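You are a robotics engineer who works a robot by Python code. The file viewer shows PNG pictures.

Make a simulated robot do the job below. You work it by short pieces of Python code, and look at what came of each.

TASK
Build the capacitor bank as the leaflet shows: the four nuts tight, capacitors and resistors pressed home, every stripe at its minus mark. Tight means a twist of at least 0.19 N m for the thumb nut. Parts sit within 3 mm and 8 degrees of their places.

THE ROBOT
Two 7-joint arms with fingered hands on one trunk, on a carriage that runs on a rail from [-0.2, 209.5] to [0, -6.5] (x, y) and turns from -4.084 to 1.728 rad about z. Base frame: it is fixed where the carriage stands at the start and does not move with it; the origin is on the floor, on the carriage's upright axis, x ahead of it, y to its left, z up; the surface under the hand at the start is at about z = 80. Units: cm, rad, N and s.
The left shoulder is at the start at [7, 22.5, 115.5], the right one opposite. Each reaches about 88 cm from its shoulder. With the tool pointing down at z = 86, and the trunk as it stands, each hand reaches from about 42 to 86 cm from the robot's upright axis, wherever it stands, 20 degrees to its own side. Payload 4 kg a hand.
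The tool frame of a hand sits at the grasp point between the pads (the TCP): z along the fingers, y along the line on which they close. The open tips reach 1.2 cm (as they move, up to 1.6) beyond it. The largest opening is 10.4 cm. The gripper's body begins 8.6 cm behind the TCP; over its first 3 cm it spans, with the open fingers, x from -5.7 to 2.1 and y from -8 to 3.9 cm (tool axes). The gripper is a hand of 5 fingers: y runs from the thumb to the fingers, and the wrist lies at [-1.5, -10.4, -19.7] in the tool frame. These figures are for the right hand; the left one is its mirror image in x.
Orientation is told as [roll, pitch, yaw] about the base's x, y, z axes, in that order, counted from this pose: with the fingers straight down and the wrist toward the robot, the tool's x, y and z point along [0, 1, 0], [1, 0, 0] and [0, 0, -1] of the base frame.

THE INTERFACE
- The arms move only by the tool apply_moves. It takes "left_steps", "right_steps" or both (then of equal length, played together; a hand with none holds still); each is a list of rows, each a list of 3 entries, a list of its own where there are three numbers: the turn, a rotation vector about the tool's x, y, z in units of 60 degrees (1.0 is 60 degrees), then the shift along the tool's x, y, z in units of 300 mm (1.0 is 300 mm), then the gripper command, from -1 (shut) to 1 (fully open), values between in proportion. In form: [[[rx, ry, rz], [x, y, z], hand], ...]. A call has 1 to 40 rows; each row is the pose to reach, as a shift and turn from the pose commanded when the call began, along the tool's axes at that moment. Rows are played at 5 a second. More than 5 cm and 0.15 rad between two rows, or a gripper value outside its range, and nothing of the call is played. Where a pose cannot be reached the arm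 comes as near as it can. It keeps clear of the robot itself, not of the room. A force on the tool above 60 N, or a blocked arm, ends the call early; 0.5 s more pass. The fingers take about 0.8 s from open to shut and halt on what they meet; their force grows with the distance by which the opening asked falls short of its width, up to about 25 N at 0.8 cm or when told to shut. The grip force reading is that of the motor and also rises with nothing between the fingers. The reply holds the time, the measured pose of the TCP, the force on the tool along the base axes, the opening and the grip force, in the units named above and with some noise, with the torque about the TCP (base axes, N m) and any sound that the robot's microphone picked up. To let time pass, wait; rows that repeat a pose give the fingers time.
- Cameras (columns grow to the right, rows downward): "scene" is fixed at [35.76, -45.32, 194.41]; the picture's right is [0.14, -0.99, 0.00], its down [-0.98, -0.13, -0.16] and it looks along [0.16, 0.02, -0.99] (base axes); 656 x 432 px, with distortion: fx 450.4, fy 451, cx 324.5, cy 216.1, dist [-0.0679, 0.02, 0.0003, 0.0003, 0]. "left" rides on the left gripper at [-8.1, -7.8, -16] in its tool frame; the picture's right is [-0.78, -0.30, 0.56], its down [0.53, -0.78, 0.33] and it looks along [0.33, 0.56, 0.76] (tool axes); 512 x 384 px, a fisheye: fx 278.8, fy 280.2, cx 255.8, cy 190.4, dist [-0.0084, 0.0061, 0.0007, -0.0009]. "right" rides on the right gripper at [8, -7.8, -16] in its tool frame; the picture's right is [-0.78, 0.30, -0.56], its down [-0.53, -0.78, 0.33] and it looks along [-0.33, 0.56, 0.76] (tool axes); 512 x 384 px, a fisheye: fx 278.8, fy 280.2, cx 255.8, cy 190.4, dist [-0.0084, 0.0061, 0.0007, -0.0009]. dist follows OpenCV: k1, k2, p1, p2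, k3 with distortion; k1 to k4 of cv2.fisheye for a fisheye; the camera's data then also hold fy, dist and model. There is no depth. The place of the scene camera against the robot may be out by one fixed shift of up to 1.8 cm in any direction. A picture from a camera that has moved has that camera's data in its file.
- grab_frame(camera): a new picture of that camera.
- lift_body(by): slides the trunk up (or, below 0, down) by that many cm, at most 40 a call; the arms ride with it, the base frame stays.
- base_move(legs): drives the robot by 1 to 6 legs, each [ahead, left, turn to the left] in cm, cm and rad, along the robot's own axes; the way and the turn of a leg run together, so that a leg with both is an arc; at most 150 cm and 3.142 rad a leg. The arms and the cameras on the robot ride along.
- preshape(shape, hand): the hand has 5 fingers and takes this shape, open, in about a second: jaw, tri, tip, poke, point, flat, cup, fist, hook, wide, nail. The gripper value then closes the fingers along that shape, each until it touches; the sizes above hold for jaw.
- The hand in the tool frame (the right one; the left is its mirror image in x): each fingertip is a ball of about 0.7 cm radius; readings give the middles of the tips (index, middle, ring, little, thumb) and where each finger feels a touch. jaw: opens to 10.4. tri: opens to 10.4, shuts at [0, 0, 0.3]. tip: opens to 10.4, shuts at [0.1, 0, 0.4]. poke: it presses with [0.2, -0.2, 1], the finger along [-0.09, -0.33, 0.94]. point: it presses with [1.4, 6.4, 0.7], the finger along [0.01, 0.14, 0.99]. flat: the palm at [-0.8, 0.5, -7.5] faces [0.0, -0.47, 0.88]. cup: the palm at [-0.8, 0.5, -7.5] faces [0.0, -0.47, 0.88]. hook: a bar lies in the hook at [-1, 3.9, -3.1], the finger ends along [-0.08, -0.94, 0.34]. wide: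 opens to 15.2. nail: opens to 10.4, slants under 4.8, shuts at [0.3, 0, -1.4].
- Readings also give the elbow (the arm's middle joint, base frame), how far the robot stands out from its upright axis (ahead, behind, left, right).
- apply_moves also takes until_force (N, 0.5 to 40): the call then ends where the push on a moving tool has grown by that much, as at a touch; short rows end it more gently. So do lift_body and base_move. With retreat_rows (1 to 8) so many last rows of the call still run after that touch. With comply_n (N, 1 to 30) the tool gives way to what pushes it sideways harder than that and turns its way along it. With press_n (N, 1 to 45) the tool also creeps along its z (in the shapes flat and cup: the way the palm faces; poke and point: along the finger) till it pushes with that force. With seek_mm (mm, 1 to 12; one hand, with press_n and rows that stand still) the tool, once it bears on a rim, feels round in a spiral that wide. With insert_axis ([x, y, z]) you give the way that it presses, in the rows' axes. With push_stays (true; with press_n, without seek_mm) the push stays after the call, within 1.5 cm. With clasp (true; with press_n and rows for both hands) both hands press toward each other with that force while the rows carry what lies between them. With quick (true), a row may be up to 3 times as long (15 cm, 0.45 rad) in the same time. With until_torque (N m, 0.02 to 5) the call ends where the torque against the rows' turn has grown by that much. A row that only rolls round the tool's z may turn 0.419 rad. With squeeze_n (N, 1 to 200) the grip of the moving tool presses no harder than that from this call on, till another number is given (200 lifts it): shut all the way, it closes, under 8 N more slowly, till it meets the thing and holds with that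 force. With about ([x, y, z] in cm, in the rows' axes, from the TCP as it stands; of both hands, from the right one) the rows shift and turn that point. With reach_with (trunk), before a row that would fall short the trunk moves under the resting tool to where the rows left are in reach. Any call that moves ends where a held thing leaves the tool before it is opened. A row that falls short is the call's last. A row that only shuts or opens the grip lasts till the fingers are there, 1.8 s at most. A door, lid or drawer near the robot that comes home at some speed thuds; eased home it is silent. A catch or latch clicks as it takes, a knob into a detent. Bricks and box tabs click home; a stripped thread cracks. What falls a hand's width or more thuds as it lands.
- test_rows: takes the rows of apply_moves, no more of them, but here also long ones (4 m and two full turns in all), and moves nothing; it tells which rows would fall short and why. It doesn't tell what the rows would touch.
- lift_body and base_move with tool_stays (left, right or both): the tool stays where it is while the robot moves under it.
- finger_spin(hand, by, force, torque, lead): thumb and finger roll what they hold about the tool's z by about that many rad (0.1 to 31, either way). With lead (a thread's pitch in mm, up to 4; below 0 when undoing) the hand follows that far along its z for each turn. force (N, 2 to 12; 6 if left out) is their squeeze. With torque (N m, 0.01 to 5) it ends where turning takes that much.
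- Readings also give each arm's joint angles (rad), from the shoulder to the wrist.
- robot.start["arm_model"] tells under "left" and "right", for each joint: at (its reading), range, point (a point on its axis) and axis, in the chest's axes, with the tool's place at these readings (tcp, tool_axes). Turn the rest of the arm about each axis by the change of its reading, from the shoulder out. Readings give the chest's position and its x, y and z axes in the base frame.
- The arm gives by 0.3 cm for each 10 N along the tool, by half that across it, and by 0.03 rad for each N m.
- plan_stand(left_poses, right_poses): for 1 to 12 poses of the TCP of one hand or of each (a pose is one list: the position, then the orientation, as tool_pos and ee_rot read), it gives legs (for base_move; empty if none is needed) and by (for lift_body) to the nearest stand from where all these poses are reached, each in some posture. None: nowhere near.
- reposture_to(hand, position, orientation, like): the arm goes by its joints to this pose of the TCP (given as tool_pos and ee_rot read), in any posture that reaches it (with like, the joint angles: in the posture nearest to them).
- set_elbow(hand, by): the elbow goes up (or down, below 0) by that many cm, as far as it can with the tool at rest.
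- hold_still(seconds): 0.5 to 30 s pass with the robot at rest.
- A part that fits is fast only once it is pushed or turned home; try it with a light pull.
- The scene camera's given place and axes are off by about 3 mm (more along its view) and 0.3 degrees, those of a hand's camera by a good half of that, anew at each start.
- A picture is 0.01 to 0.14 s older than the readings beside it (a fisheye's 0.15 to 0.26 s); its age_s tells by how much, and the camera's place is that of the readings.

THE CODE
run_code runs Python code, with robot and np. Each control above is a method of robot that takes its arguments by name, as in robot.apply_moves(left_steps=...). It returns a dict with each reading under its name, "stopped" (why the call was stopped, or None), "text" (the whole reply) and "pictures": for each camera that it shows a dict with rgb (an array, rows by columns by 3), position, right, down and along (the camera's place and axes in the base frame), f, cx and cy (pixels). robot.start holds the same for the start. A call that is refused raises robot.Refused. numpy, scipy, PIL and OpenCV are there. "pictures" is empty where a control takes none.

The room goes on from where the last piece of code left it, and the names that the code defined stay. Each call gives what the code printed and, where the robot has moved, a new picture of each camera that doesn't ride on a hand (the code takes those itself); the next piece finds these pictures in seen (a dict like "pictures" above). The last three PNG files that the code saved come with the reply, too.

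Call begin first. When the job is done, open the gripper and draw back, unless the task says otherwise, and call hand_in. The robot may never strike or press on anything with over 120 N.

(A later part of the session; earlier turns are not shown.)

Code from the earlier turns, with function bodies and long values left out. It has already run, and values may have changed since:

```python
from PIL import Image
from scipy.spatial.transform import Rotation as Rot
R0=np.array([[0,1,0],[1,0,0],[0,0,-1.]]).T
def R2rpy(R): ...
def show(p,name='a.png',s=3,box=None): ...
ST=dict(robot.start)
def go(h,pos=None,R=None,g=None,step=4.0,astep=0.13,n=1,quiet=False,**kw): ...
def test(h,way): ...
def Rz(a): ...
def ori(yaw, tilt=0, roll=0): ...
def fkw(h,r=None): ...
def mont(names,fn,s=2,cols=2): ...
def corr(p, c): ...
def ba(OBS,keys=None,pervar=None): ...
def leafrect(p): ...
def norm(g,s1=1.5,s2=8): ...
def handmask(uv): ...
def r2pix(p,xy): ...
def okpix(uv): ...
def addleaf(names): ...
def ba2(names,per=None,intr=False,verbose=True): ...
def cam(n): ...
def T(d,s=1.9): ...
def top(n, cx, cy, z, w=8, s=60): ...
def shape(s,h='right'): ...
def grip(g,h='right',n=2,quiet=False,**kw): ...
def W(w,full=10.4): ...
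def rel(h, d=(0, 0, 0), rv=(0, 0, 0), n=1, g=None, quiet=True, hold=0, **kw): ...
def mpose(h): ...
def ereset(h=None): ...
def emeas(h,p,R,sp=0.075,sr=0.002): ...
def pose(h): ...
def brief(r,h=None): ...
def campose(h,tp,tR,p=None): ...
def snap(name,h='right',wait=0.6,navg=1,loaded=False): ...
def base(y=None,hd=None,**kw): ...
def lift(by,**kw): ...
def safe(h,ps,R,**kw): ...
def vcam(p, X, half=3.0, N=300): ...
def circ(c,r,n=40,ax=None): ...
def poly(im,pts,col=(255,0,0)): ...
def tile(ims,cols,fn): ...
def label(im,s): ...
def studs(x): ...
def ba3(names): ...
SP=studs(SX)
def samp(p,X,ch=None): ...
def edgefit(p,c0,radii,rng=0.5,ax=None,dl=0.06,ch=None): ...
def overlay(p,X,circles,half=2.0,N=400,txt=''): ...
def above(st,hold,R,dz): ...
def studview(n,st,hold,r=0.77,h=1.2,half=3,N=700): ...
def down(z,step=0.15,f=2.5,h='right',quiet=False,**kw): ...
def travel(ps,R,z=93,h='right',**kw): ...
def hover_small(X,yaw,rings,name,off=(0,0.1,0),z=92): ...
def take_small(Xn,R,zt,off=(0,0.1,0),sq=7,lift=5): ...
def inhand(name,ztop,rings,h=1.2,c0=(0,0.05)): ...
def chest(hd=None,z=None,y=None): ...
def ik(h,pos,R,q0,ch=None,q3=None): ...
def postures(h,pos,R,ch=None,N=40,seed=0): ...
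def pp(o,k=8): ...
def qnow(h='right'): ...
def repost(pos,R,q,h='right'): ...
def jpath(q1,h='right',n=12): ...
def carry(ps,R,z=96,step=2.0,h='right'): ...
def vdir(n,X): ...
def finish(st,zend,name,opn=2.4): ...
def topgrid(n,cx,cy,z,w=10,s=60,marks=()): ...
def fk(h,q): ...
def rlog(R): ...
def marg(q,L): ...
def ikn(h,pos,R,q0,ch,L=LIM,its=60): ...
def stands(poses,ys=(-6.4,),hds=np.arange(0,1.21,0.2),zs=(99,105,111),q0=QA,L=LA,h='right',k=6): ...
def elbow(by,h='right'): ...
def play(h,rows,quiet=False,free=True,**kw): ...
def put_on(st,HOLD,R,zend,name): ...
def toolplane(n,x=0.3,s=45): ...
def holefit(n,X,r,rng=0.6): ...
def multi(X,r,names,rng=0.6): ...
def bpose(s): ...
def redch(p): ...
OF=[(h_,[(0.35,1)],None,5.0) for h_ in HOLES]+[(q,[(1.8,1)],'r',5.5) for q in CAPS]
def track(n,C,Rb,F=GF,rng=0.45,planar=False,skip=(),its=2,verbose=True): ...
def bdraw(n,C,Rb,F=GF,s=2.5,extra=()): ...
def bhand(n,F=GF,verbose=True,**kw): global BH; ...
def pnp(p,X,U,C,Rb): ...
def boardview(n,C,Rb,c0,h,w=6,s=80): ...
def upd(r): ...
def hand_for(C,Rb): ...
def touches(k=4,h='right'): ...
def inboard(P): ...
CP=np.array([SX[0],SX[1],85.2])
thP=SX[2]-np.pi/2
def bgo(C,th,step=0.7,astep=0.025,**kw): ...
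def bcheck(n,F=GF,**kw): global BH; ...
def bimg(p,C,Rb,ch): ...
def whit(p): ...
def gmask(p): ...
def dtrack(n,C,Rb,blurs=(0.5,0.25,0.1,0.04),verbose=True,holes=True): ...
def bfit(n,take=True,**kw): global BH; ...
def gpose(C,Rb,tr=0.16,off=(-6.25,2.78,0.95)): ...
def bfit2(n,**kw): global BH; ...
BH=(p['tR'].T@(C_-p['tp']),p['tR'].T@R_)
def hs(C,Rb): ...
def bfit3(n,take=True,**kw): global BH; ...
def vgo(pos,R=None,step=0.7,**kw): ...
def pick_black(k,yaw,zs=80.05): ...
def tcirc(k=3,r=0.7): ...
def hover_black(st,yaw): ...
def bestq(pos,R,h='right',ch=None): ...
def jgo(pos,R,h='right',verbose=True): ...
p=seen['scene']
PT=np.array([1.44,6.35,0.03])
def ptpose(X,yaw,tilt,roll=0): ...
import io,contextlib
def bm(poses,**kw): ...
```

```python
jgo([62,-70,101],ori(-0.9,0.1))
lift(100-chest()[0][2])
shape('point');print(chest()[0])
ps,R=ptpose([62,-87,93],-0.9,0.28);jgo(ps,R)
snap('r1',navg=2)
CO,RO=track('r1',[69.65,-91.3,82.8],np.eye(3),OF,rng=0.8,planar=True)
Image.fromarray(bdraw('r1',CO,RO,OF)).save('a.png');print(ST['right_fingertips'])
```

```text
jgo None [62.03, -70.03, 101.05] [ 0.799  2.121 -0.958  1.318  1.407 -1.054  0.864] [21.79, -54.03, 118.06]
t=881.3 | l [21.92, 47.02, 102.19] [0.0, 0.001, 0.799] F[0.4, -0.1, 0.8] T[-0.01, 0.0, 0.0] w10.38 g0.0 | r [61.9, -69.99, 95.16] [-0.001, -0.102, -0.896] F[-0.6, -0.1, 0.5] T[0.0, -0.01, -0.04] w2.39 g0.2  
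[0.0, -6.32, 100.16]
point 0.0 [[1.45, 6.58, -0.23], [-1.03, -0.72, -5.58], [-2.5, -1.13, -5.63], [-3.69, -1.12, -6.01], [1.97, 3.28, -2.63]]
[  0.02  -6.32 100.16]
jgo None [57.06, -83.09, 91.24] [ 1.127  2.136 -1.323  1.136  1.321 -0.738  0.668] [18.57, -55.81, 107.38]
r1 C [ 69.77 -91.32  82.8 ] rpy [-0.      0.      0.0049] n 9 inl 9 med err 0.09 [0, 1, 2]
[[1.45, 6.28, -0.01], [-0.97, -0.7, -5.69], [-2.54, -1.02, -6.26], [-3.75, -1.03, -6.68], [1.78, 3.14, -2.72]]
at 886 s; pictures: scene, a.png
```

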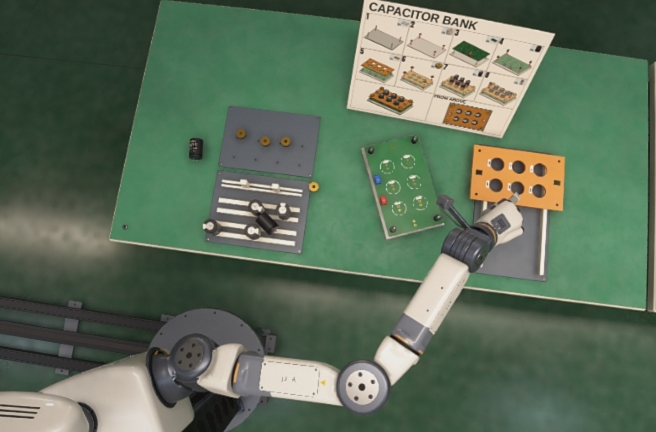

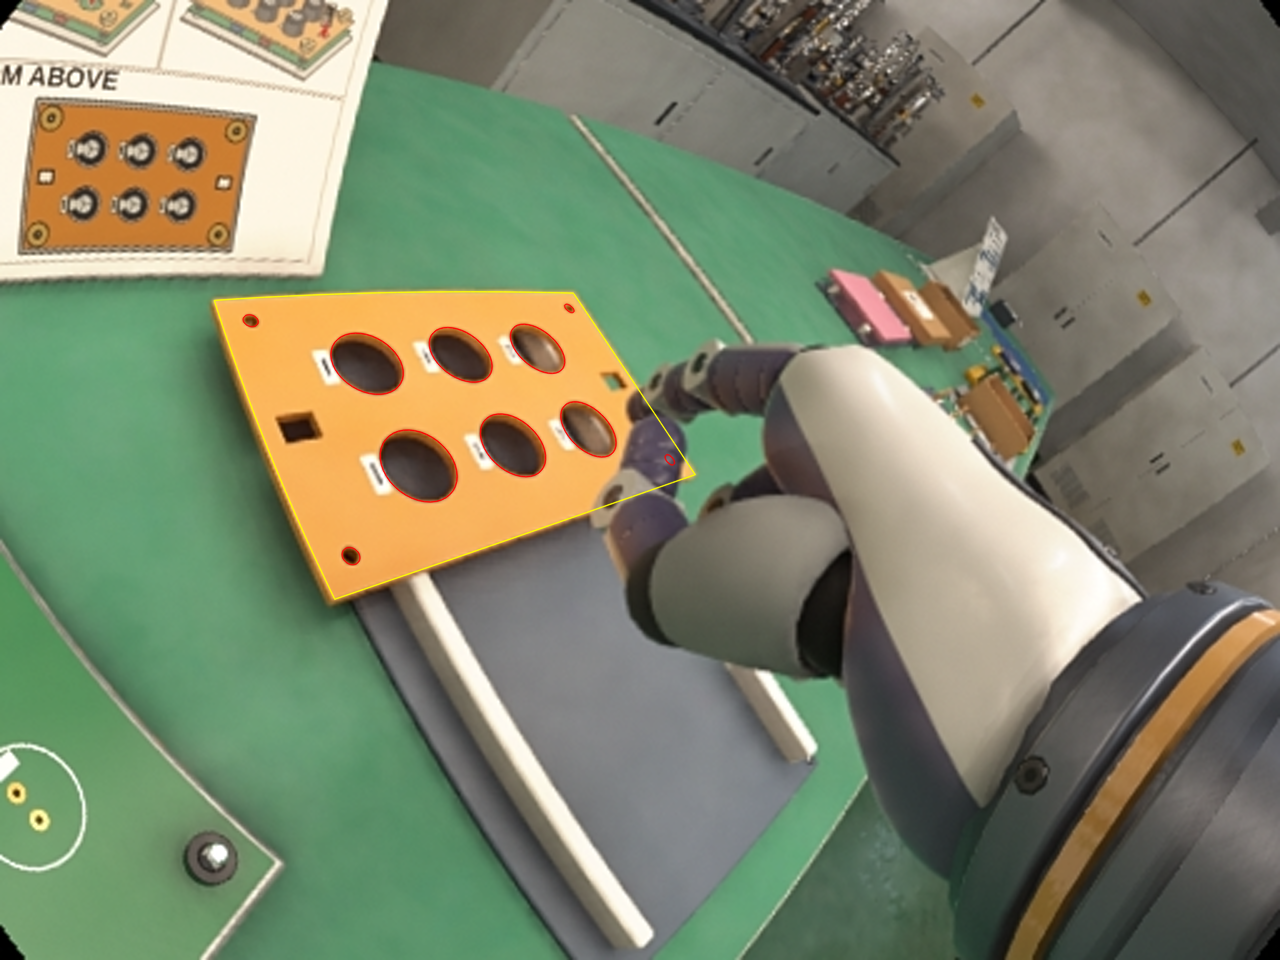

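```python
PT=np.array([1.45,6.3,0.0])
Hh=CO+RO@[-2.8,0,0]
ps,R=ptpose([Hh[0]-0.2,Hh[1]+0.2,86],-0.95,0.22);vgo(ps,R,step=0.7);print(qnow(),ST['right_elbow'])
ps,R=ptpose([Hh[0]-0.2,Hh[1]+0.2,82.5],-0.95,0.22)
r=go('right',ps,R,step=0.3,until_force=2);print(qnow(),ST['right_elbow'])
snap('r2');Image.fromarray(bdraw('r2',CO,RO,OF)).save('a.png')
```

```text
[ 1.178  1.813 -1.389  0.641  1.445 -0.707  0.45 ] [28.35, -54.47, 102.81]
t=891.8 | r [62.0, -87.07, 81.19] [-0.004, -0.223, -0.951] F[-0.2, -0.8, -0.8] T[0.02, 0.01, -0.01] w0.00 g0.0  
[ 1.216  1.789 -1.566  0.623  1.532 -0.618  0.473] [29.05, -54.55, 101.52]
at 892 s; pictures: scene, a.png
```

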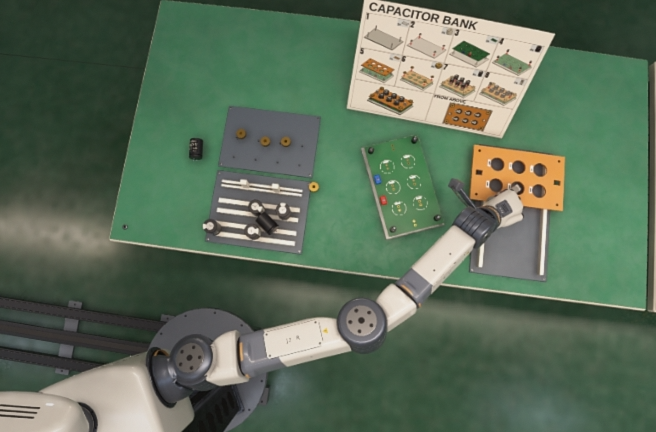

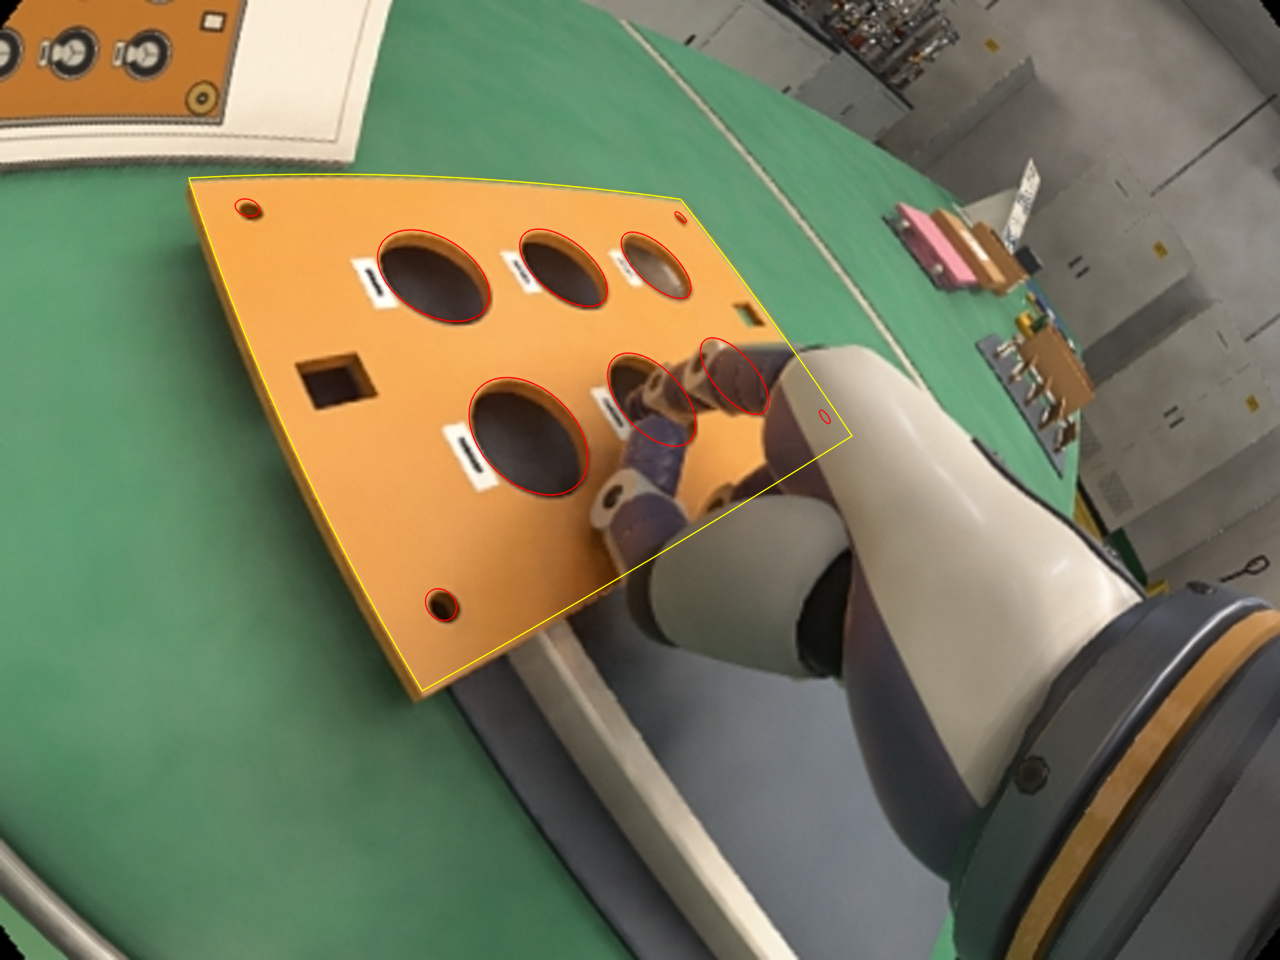

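```python
r=rel('right',(-8.5,1.2,-0.1),n=22,until_force=6,quiet=False);print(qnow(),ST['right_elbow'],ST['right_fingertips'])
snap('r3',navg=2)
best=None
CO,RO=track('r3',CO+[-7.6,0.9,0],Rz(-0.03),OF,rng=0.8,planar=True,skip=(3,8,9))
Image.fromarray(bdraw('r3',CO,RO,OF)).save('a.png')
```

```text
t=897.3 | r [53.46, -85.81, 81.08] [0.0, -0.217, -0.952] F[-0.2, 0.4, 0.0] T[0.01, -0.04, 0.02] w0.00 g0.1  {'right_touch': [[0.98, 5.68, -0.41], None, None, None, None]}
[ 1.168  2.105 -1.655  1.068  1.422 -0.536  0.719] [19.23, -56.07, 105.84] [[1.45, 6.28, -0.01], [-0.97, -0.7, -5.69], [-2.54, -1.02, -6.26], [-3.75, -1.03, -6.68], [1.78, 3.14, -2.72]]
r3 C [ 62.12 -90.43  82.8 ] rpy [ 0.     0.    -0.032] n 7 inl 6 med err 0.23 [1, 2]
at 898 s; pictures: scene, a.png
```

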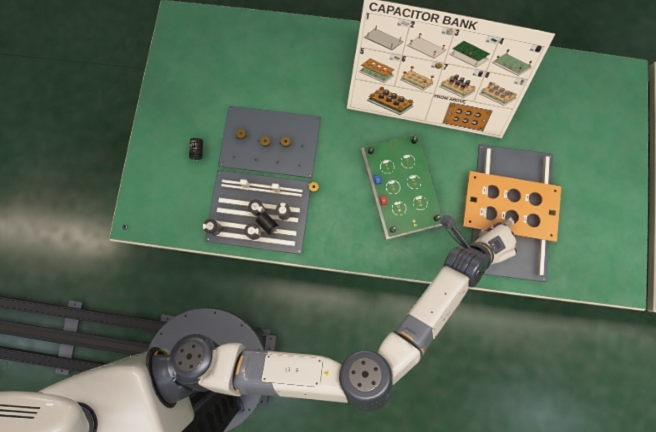

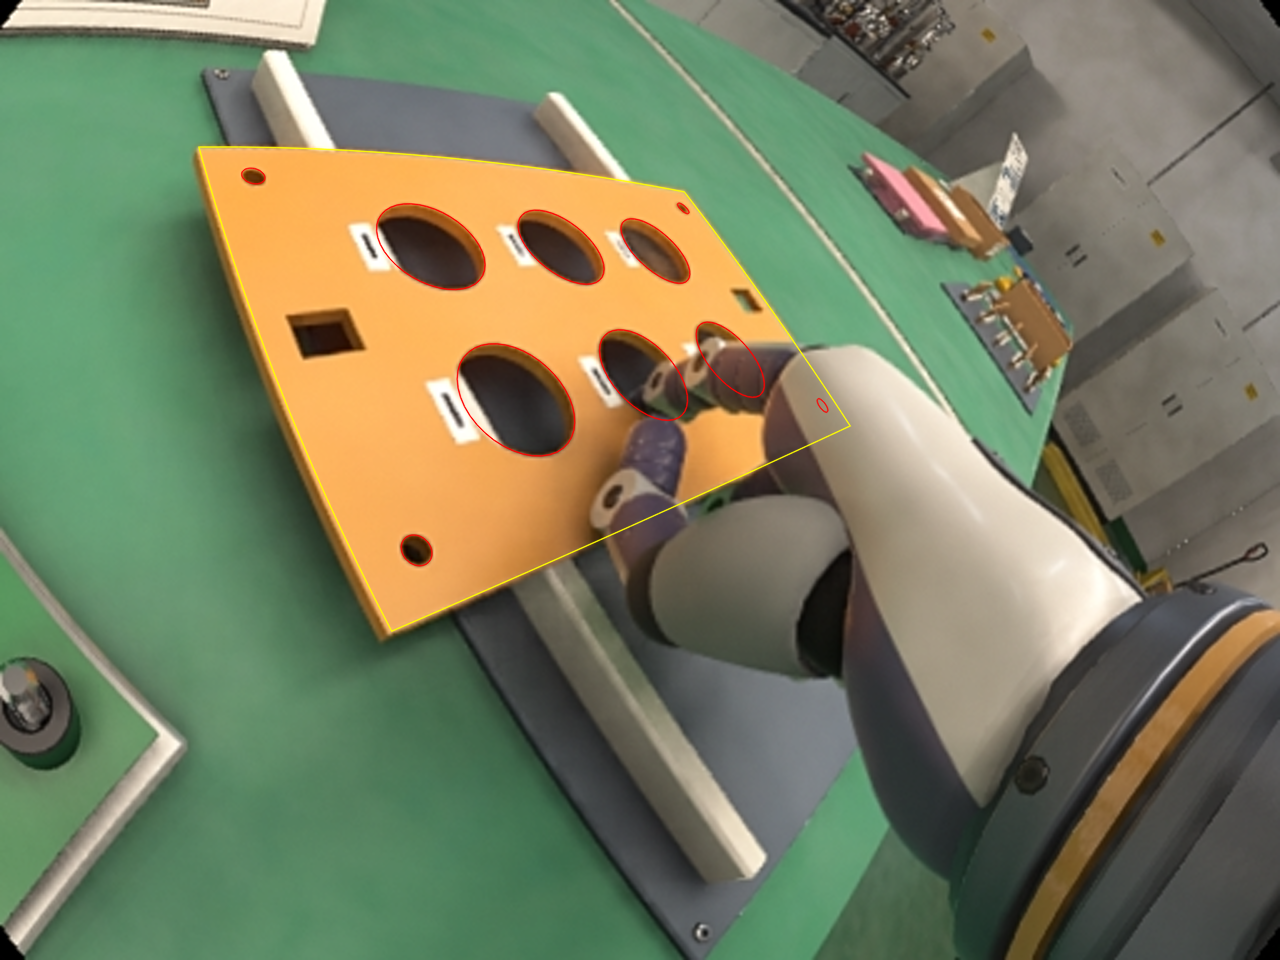

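```python
def simdrag(C,th,hole,d,rho2=70):
    C=np.array(C[:2],float);d=np.array(d,float);L=np.linalg.norm(d);e=d/L;s=L-1.0;n=50
    for i in range(n):
        r=Rz(th)[:2,:2]@np.array(hole);v=e*s/n
        w=(r[0]*v[1]-r[1]*v[0])/(rho2+r@r);C=C+v-w*np.array([-r[1],r[0]]);th+=w
    return C,th
c1,t1=simdrag(CO,-0.032,(-2.8,-5.6),(-7,1));print(c1,t1, c1+Rz(t1)[:2,:2]@[2.8,-5.6])
for d in ((-10,0),(-11,-2),(-12,-3),(-12,0)):print(d,simdrag(c1,t1,(2.8,-5.6),d))
def yawof(Rb): return float(np.arctan2(Rb[1,0],Rb[0,0]))
def drag(hole,d,name,yaw=-1.0,tilt=0.22,skip=()):
    global CO,RO
    rel('right',(0,0,3.2),n=6)
    Hh=CO+RO@[hole[0],hole[1],0]
    ps,R=ptpose([Hh[0],Hh[1],85.7],yaw,tilt);vgo(ps,R,step=0.8)
    ps,R=ptpose([Hh[0],Hh[1],82.4],yaw,tilt);vgo(ps,R,step=0.3,until_force=2);print(qnow(),ST['right_elbow'])
    t=test('right',[(ps+[d[0],d[1],0],R)])['text'];assert t.startswith('every'),t
    r=rel('right',(d[0],d[1],0),n=int(np.linalg.norm(d)/0.4)+1,until_force=6,quiet=False)
    c,t=simdrag(CO,yawof(RO),hole,d);print('pred',c,t)
    rel('right',np.r_[-0.5*np.array(d)/np.linalg.norm(d),0],n=2)
    snap(name,navg=2);CO,RO=track(name,[c[0],c[1],82.8],Rz(t),OF,rng=0.8,planar=True,skip=skip,its=3)
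    Image.fromarray(bdraw(name,CO,RO,OF)).save('a.png')
rel('right',(0.5,0,0),n=2)
drag((-2.8,-5.6),(-7,1),'r4',skip=(3,9))
```

```text
[ 57.6199872  -90.71067523] -0.3351980295307379 [ 58.42199909 -96.92008559]
(-10, 0) (array([ 51.73571971, -91.0857413 ]), np.float64(-0.8418385369677153))
(-11, -2) (array([ 50.9460568, -92.9992537]), np.float64(-0.8809779960739983))
(-12, -3) (array([ 50.16849534, -94.04302739]), np.float64(-0.9225040820065465))
(-12, 0) (array([ 50.33192545, -91.35164806]), np.float64(-0.9463216531111294))
[ 1.356  1.902 -1.703  0.607  1.641 -0.592  0.323] [25.1, -55.65, 101.7]
t=908.9 | r [47.62, -90.78, 81.2] [-0.002, -0.226, -0.995] F[-0.1, -0.4, 0.5] T[-0.05, -0.01, -0.02] w9.58 g0.0  {'right_touch': [[1.01, 5.74, -0.34], None, None, None, None]}
pred [ 57.61999174 -90.71067318] -0.3351959184514889
r4 C [ 57.63 -90.96  82.8 ] rpy [ 0.      0.0001 -0.3341] n 8 inl 8 med err 0.19 [0, 1, 2]
at 910 s; pictures: scene, a.png
```

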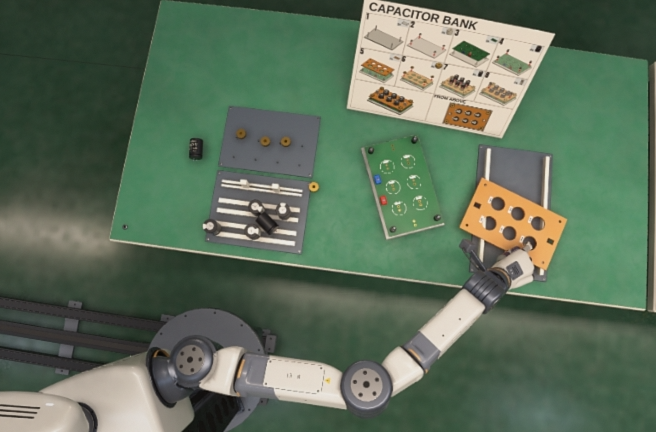

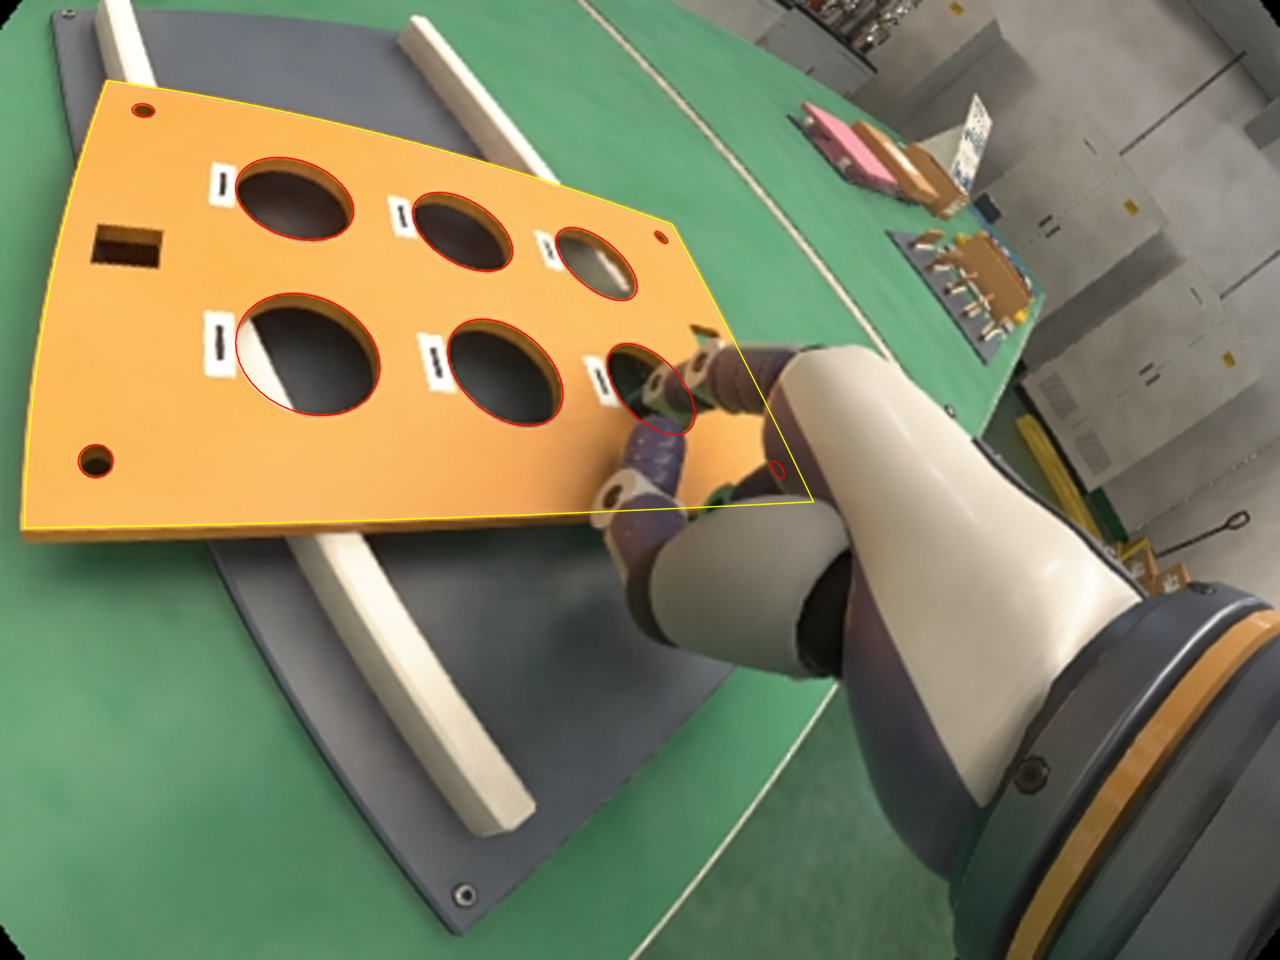

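```python
for d in ((-10,2),(-10,2.5),(-10.5,3)):print(d,simdrag(CO,yawof(RO),(2.8,-5.4),d))
drag((2.8,-5.4),(-10.2,2.6),'r5',yaw=-1.05,skip=(3,9,6))
```

```text
(-10, 2) (array([ 51.69105639, -89.49384589]), np.float64(-0.8490869138286592))
(-10, 2.5) (array([ 51.69909078, -89.04725697]), np.float64(-0.8523355168682698))
(-10.5, 3) (array([ 51.36975586, -88.65092065]), np.float64(-0.8841071105591869))
[ 1.367  1.866 -1.721  0.531  1.649 -0.611  0.337] [26.23, -55.3, 100.93]
t=922.9 | r [44.04, -89.79, 81.11] [0.003, -0.219, -1.048] F[-0.6, 0.3, 0.4] T[-0.01, 0.06, 0.01] w9.60 g0.0  {'right_touch': [[1.17, 5.5, -0.35], None, None, None, None]}
pred [ 51.56570615 -88.97797547] -0.8642945169824306
r5 C [ 51.67 -88.91  82.8 ] rpy [-0.0001  0.     -0.8441] n 5 inl 5 med err 0.17 [0]
at 924 s; pictures: scene, a.png
```

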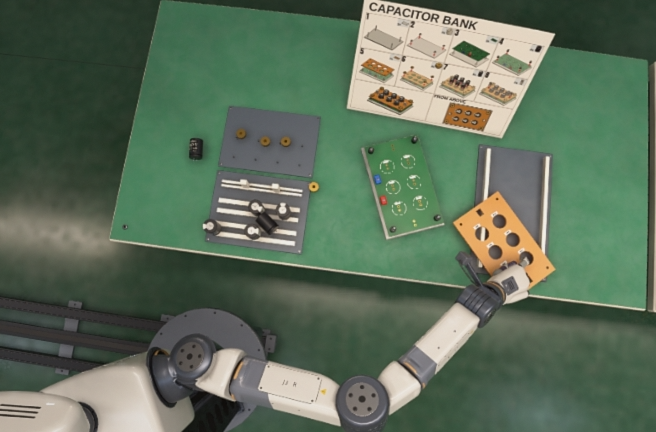

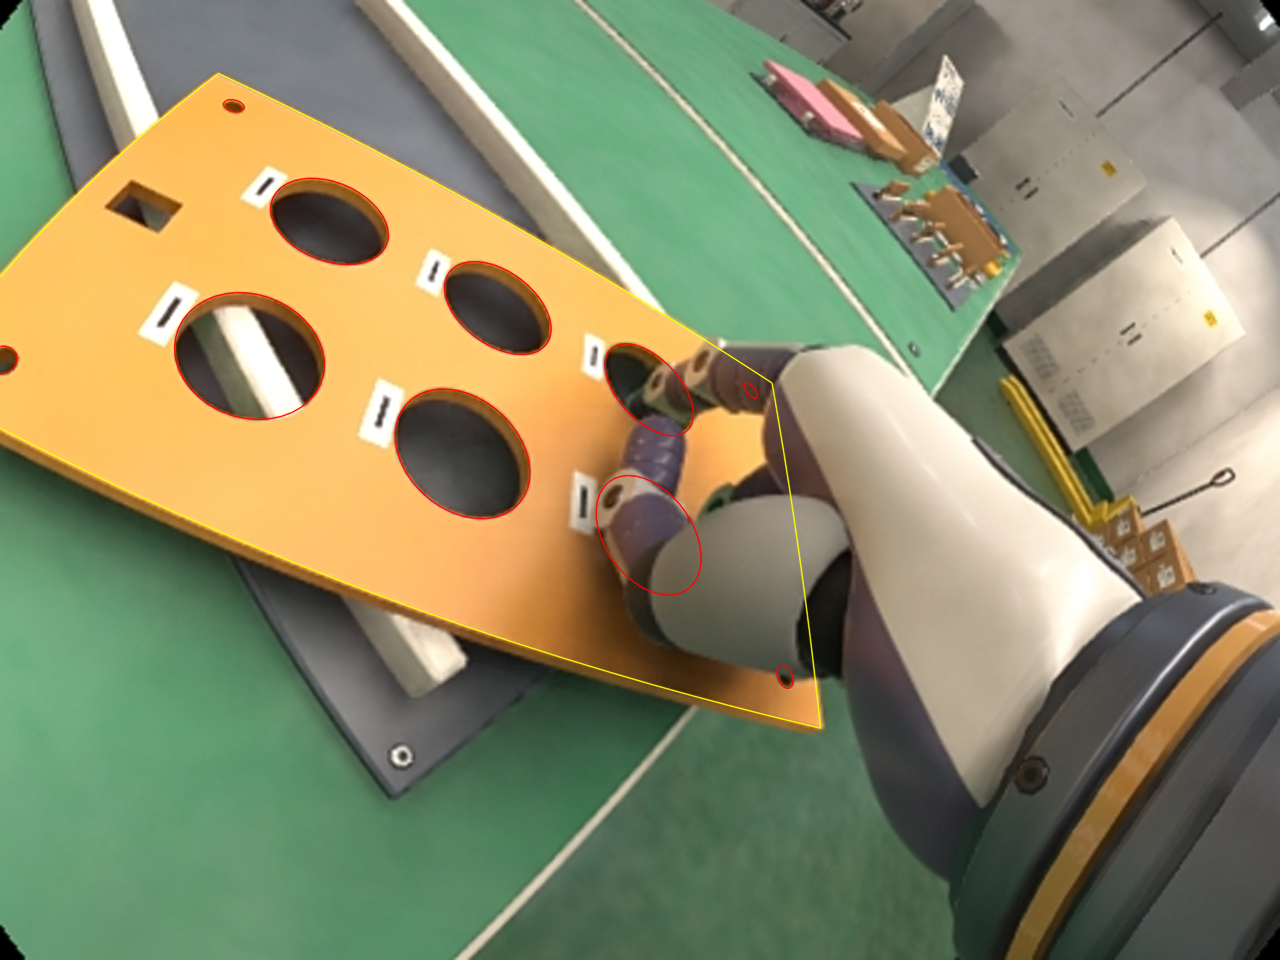

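```python
rel('right',(0,0,9),n=14)
shape('tri');grip(W(4.2),n=3)
R=ori(yawof(RO));vgo([CO[0],CO[1],87],R,0.7);print(qnow(),ST['right_elbow'],ST['right_fingertips'])
snap('r6',navg=2);CO,RO=track('r6',CO,RO,OF,rng=0.4,planar=True)
Image.fromarray(bdraw('r6',CO,RO,OF)).save('a.png')
```

```text
tri 9.33 [[0.86, 5.9, 0.21], [-0.87, 5.05, 0.45], [-2.47, -0.82, -5.78], [-3.62, -0.9, -6.27], [0.14, -5.63, 0.27]]
w 4.22 f 0.0 [[0.92, 2.69, 0.33], [-0.83, 2.83, 0.41], [-2.46, -0.68, -5.47], [-3.6, -0.76, -6.19], [0.05, -2.83, 0.27]] [-0.9, -0.9, -0.1] {}
[ 1.108  1.869 -1.255  0.379  1.815 -1.004 -0.127] [26.82, -54.98, 103.63] [[0.92, 2.69, 0.33], [-0.83, 2.83, 0.41], [-2.46, -0.68, -5.47], [-3.6, -0.76, -6.19], [0.01, -2.9, 0.35]]
r6 C [ 51.63 -88.86  82.8 ] rpy [-0.0001  0.     -0.8406] n 7 inl 7 med err 0.16 [0, 1, 3]
at 934 s; pictures: scene, a.png
```

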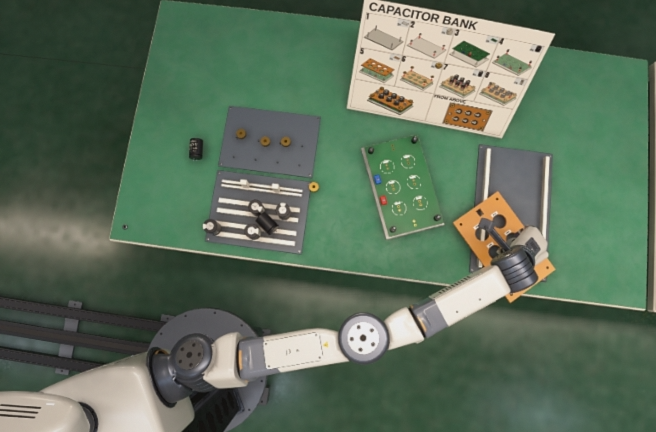

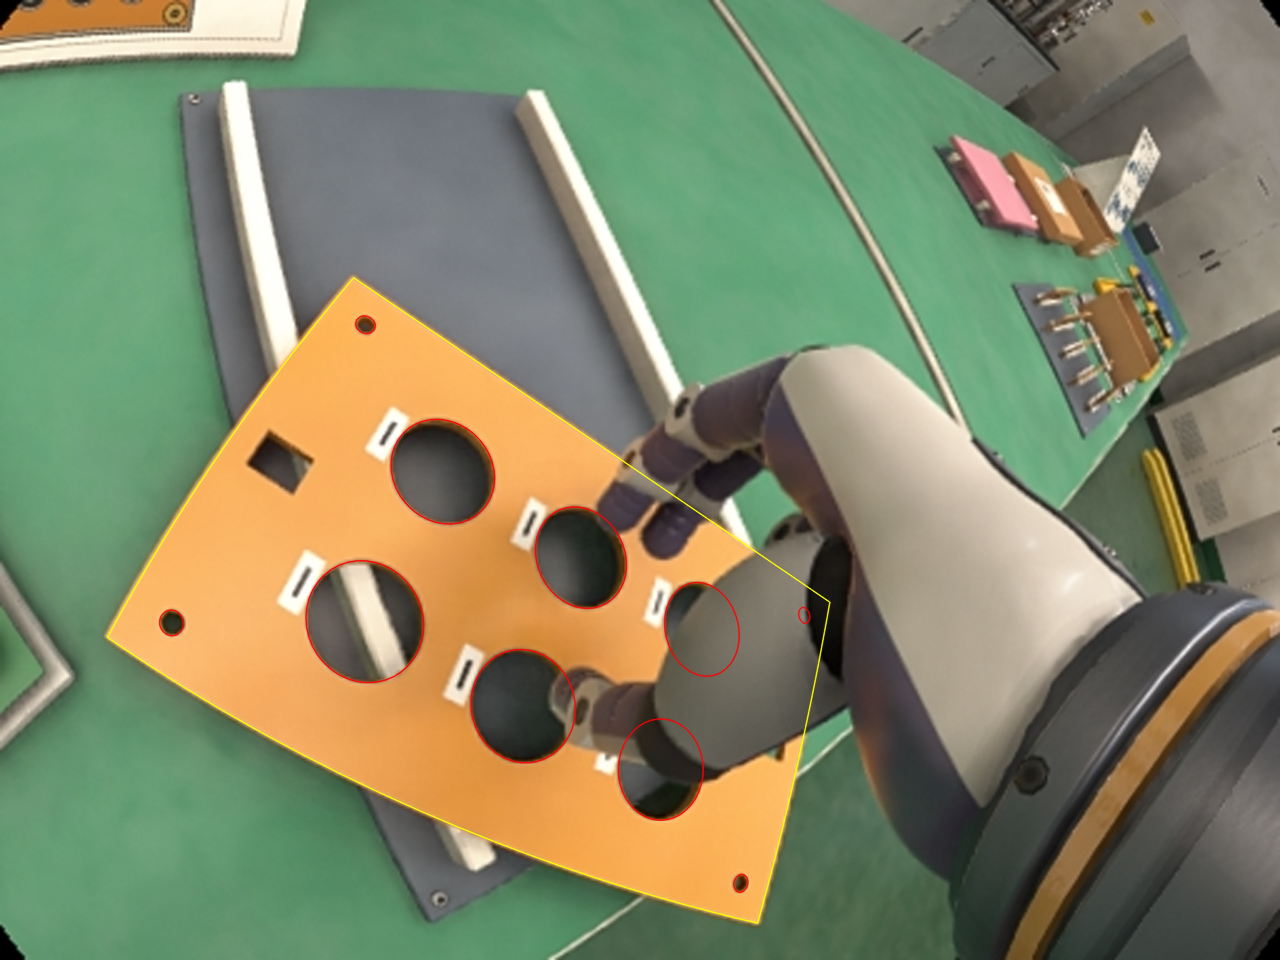

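```python
grip(W(3.8),n=3)
R=ori(yawof(RO));T0=CO+RO@[0.2,-0.03,0]
vgo([T0[0],T0[1],84.4],R,0.6)
r=go('right',[T0[0],T0[1],82.7],R,step=0.2,until_force=2)
snap('r7',navg=2);C_,R_=track('r7',CO,RO,OF,rng=0.4,planar=True,skip=(2,5,6,8,9))
Image.fromarray(bdraw('r7',C_,R_,OF)).save('a.png');print(ST['right_fingertips'])
```

```text
w 3.79 f 0.1 [[1.01, 2.7, 0.47], [-0.91, 2.61, 0.36], [-2.46, -0.68, -5.47], [-3.72, -0.8, -6.18], [0.02, -2.57, 0.22]] [0.6, -0.2, 0.5] {}
t=937.9 | r [51.81, -88.99, 82.69] [0.0, -0.002, -0.841] F[0.2, 0.1, -0.5] T[0.0, 0.0, -0.02] w3.85 g0.1  
r7 C [ 51.61 -88.89  82.8 ] rpy [-0.0001  0.     -0.8404] n 5 inl 2 med err 0.85 []
[[1.01, 2.7, 0.47], [-0.91, 2.61, 0.36], [-2.46, -0.68, -5.47], [-3.67, -0.78, -6.09], [-0.05, -2.78, 0.35]]
at 939 s; pictures: scene, a.png
```

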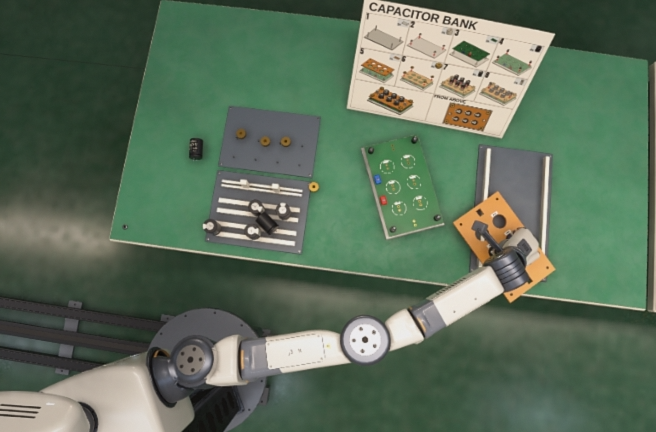

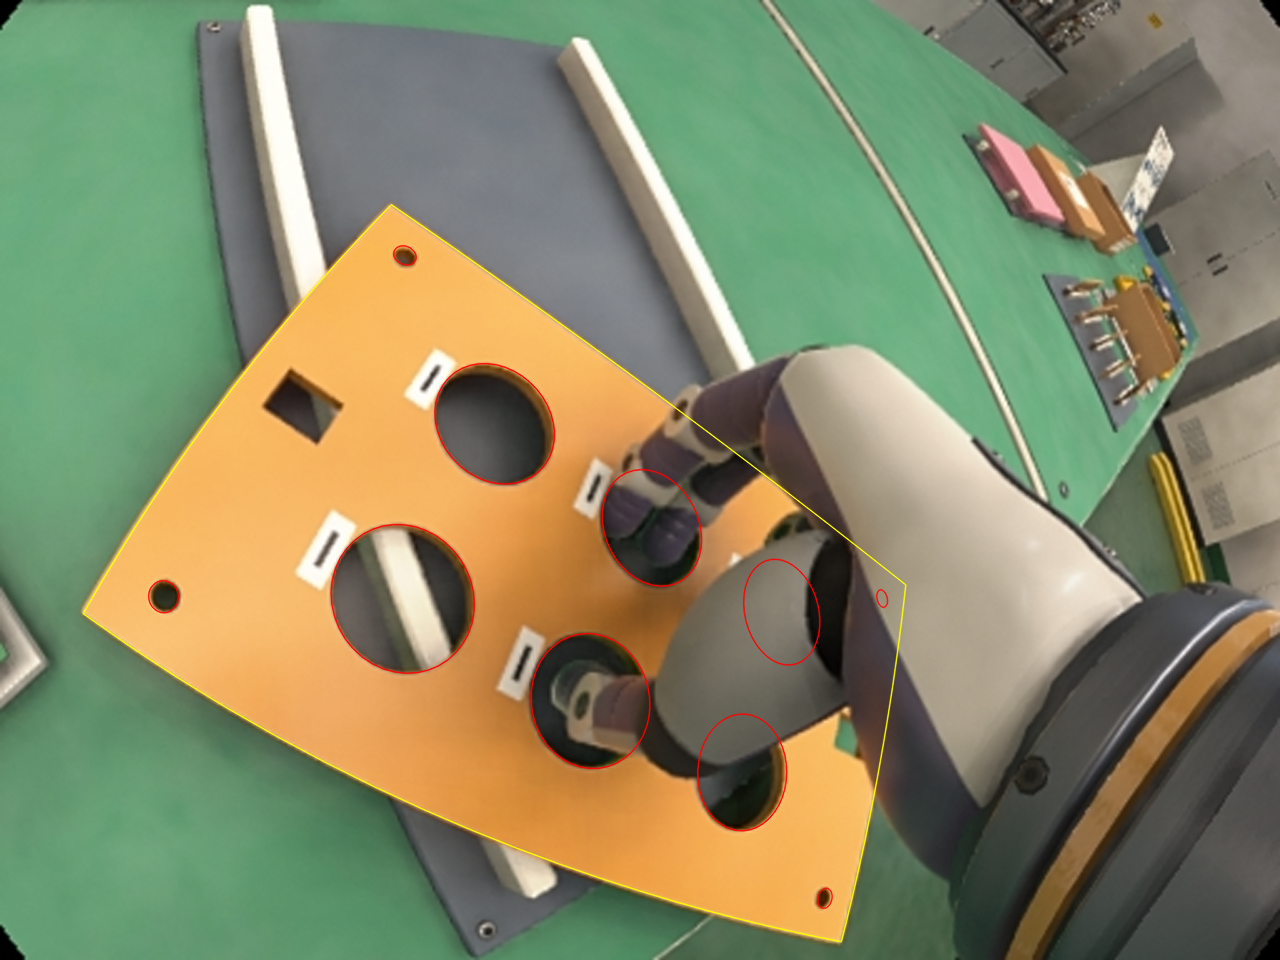

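```python
grip(W(3.0),n=3,squeeze_n=10)
grip(-1,n=4,squeeze_n=10)
OF2=[(f,r_,c_,s_) for f,r_,c_,s_ in OF]
SK=(2,5,6,8,9)
snap('r8',navg=2,loaded=True);C_,R_=track('r8',CO,RO,OF,rng=0.4,skip=SK)
rel('right',(0,0,1.0),n=6);brief(ST,'right')
snap('r9',navg=2,loaded=True);C2,R2=track('r9',C_+[0,0,1],R_,OF,rng=0.5,skip=SK,its=3)
Image.fromarray(bdraw('r9',C2,R2,OF)).save('a.png');print(ST['right_fingertips'],ST.get('right_touch'))
```

```text
w 2.89 f 0.1 [[0.89, 2.23, 0.41], [-0.99, 2.2, 0.37], [-2.46, -0.68, -5.47], [-3.64, -0.8, -6.19], [0.01, -2.17, 0.24]] [0.3, -0.9, -0.1] {}
w 2.11 f 7.7 [[0.81, 1.81, 0.42], [-0.87, 1.58, 0.3], [-2.44, -0.76, -6.17], [-3.55, -0.84, -6.55], [-0.03, -1.68, 0.28]] [-0.5, 1.0, 0.4] {'right_touch': [[1.18, 1.45, 0.48], [-1.32, 1.21, 0.31], None, None, [0.05, -1.13, 0.34]]}
r8 C [ 51.65 -88.9   82.67] rpy [-0.0022 -0.0016 -0.8367] n 5 inl 5 med err 0.16 [0, 1, 3]
t=943.9 | r [51.81, -89.16, 83.71] [0.0, -0.002, -0.841] F[-0.3, -0.3, -1.9] T[-0.02, 0.0, 0.02] w2.02 g10.2  {'right_touch': [[1.26, 1.41, 0.33], [-1.31, 1.23, 0.37], None, None, [0.05, -1.14, 0.3]]}
r9 C [ 51.69 -89.12  83.65] rpy [ 0.0055  0.0051 -0.8322] n 5 inl 5 med err 0.13 [0, 1, 3]
[[0.91, 1.69, 0.37], [-0.94, 1.46, 0.28], [-2.44, -0.57, -6.52], [-3.69, -0.41, -7.06], [-0.03, -1.68, 0.28]] [[1.14, 1.36, 0.36], [-1.25, 1.18, 0.28], None, None, [0.05, -1.09, 0.28]]
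at 945 s; pictures: scene, a.png
```

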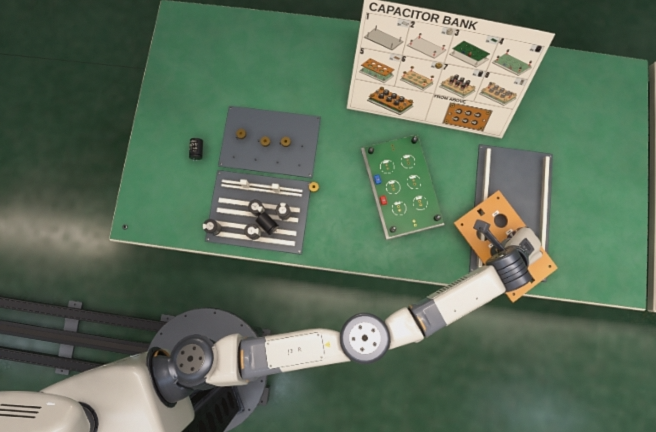

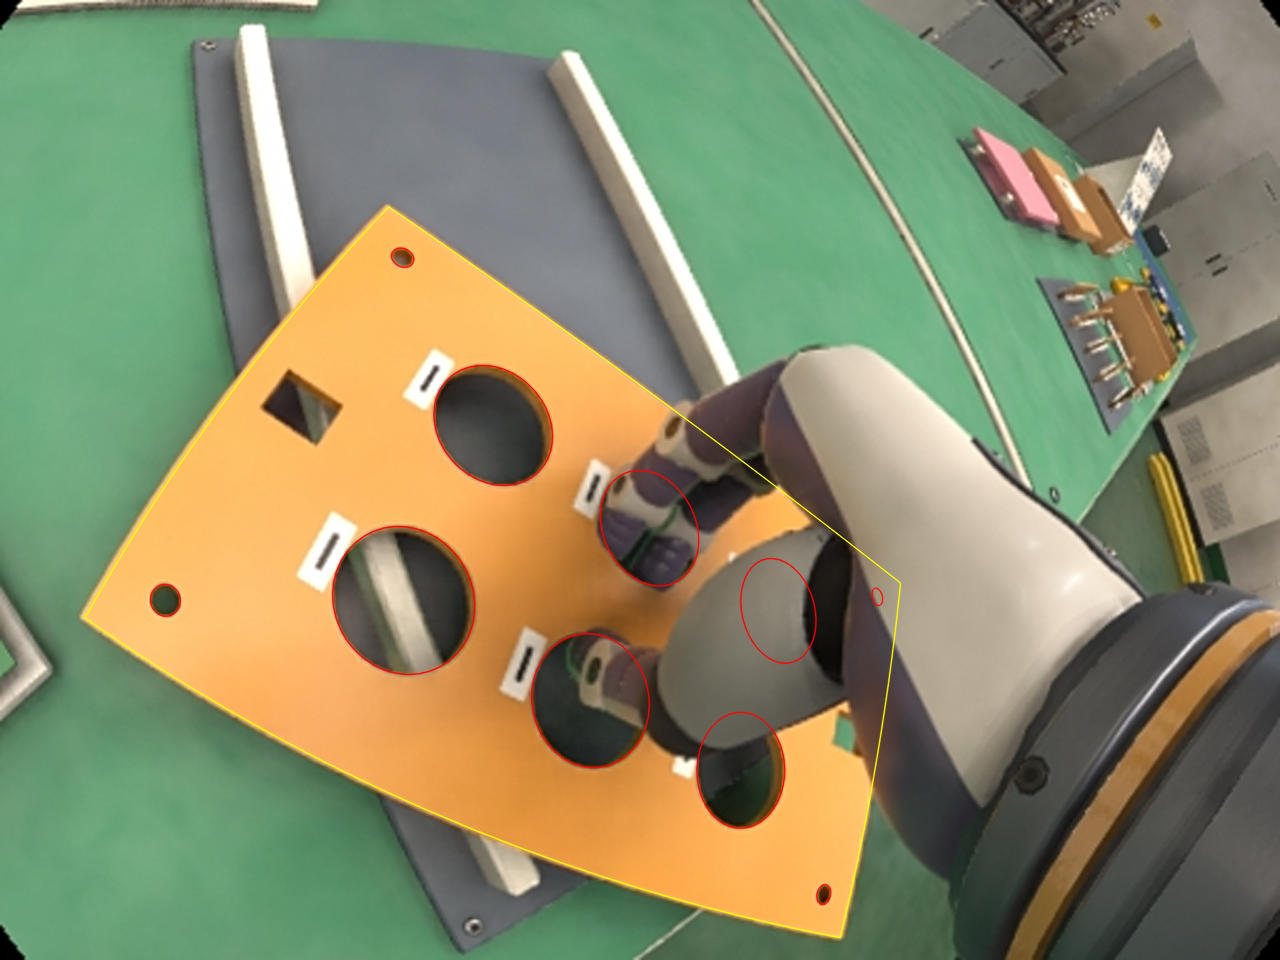

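```python
def inh(n,skip=SK,rng=0.4,F=OF,verbose=True):
    global BH
    p=cam(n);C,Rb=track(n,p['tp']+p['tR']@BH[0],p['tR']@BH[1],F,rng=rng,skip=skip,its=3,verbose=verbose)
    BH=(p['tR'].T@(C-p['tp']),p['tR'].T@Rb)
    if verbose: print('  in hand',BH[0].round(2),Rot.from_matrix(R0@BH[1]).as_rotvec().round(4))
    return C,Rb
p=cam('r9');BH=(p['tR'].T@(C2-p['tp']),p['tR'].T@R2);inh('r9')
rel('right',(-0.3,0.6,4.3),n=14)
snap('r10',navg=2);inh('r10');print(ST.get('right_touch'),qnow())
ps,R=hand_for([CP[0],CP[1],88.0],Rz(thP));print(ps,R2rpy(R),test('right',[(ps,R)])['text'])
```

```text
r9 C [ 51.68 -89.12  83.65] rpy [ 0.0076  0.0092 -0.8319] n 5 inl 5 med err 0.05 [0, 1, 3]
  in hand [-0.07 -0.14  0.02] [0.0101 0.0122 0.0112]
r10 C [ 51.35 -88.4   87.96] rpy [-0.0028 -0.0222 -0.8202] n 5 inl 5 med err 0.05 [0, 1, 3]
  in hand [-0.05 -0.17  0.03] [-0.0005 -0.0204  0.0224]
[[1.21, 1.43, 0.35], [-1.24, 1.12, 0.3], None, None, [-0.02, -1.1, 0.28]] [ 1.068  1.923 -1.285  0.473  1.866 -0.988 -0.084]
[ 64.121853   -62.38727182  88.02401271] [ 0.00030232  0.02040698 -1.21233528] every row is in reach
right fingertips at the last pose, as now bent (base frame): [[65.4, -63.6, 87.8], [63.8, -64.0, 87.8], [61.6, -62.9, 94.7], [60.4, -63.3, 95.3], [63.4, -60.7, 87.9]]
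at 948 s; pictures: scene
```

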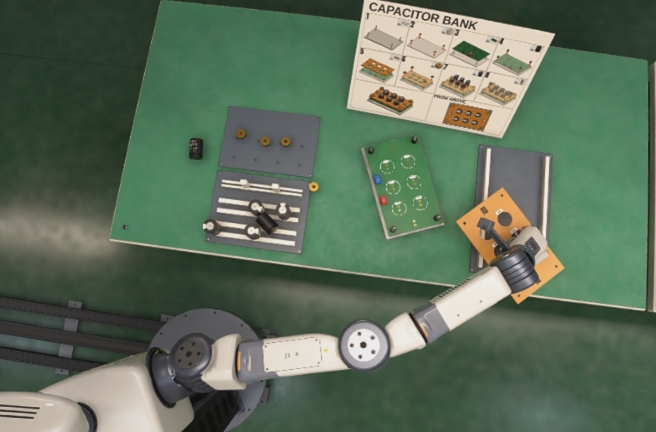

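```python
snap('r11',navg=2,wait=3);inh('r11');print(ST.get('right_touch'),ST['right_finger_force'])
a=Rot.from_matrix(R0@BH[1]).as_rotvec()
if np.abs(a).max()<0.05 and BH[0][2]<0.2:
    ps,R=hand_for([57,-76,88.2],Rz(-1.0));vgo(ps,R,step=0.6);print(qnow(),ST['right_elbow'])
    snap('r12',navg=2);inh('r12');print(ST.get('right_touch'))
    ps,R=hand_for([CP[0],CP[1],87.6],Rz(thP));vgo(ps,R,step=0.6);print(qnow(),ST['right_elbow'])
    snap('r13',navg=2);C2,R2=inh('r13');print(ST.get('right_touch'));hs(C2,R2)
    Image.fromarray(bdraw('r13',C2,R2,OF,extra=[(v,0.3) for v in SP.values()])).save('a.png')
```

```text
r11 C [ 51.36 -88.41  87.95] rpy [ 0.0018 -0.0131 -0.8311] n 5 inl 5 med err 0.03 [0, 1, 3]
  in hand [-0.05 -0.15  0.03] [ 0.0038 -0.0114  0.0116]
[[1.19, 1.36, 0.37], [-1.23, 1.13, 0.4], None, None, [0.03, -1.15, 0.4]] 10.1
[ 0.829  2.117 -1.21   1.18   1.587 -0.955  0.775] [21.68, -54.14, 111.12]
r12 C [ 56.94 -75.96  88.26] rpy [ 0.0016 -0.0018 -0.9768] n 5 inl 5 med err 0.08 [0, 1, 3]
  in hand [-0.08 -0.15  0.03] [ 0.0074 -0.016   0.0283]
[[1.22, 1.39, 0.3], [-1.2, 1.21, 0.34], None, None, [-0.03, -1.1, 0.25]]
[ 0.511  2.018 -0.805  1.415  1.365 -1.255  1.412] [27.42, -52.29, 112.2]
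r13 C [ 63.99 -62.33  87.66] rpy [ 0.0022 -0.0057 -1.1878] n 5 inl 5 med err 0.03 [0, 1, 3]
  in hand [-0.09 -0.15  0.04] [ 0.0088 -0.0223  0.0342]
[[1.16, 1.39, 0.31], [-1.26, 1.25, 0.29], None, None, [0.05, -1.06, 0.23]]
   hole-stud [[-0.03, -0.05, 2.47], [-0.04, -0.08, 2.41], [-0.02, -0.09, 2.43], [-0.03, -0.13, 2.36]]
at 963 s; pictures: scene, a.png
```

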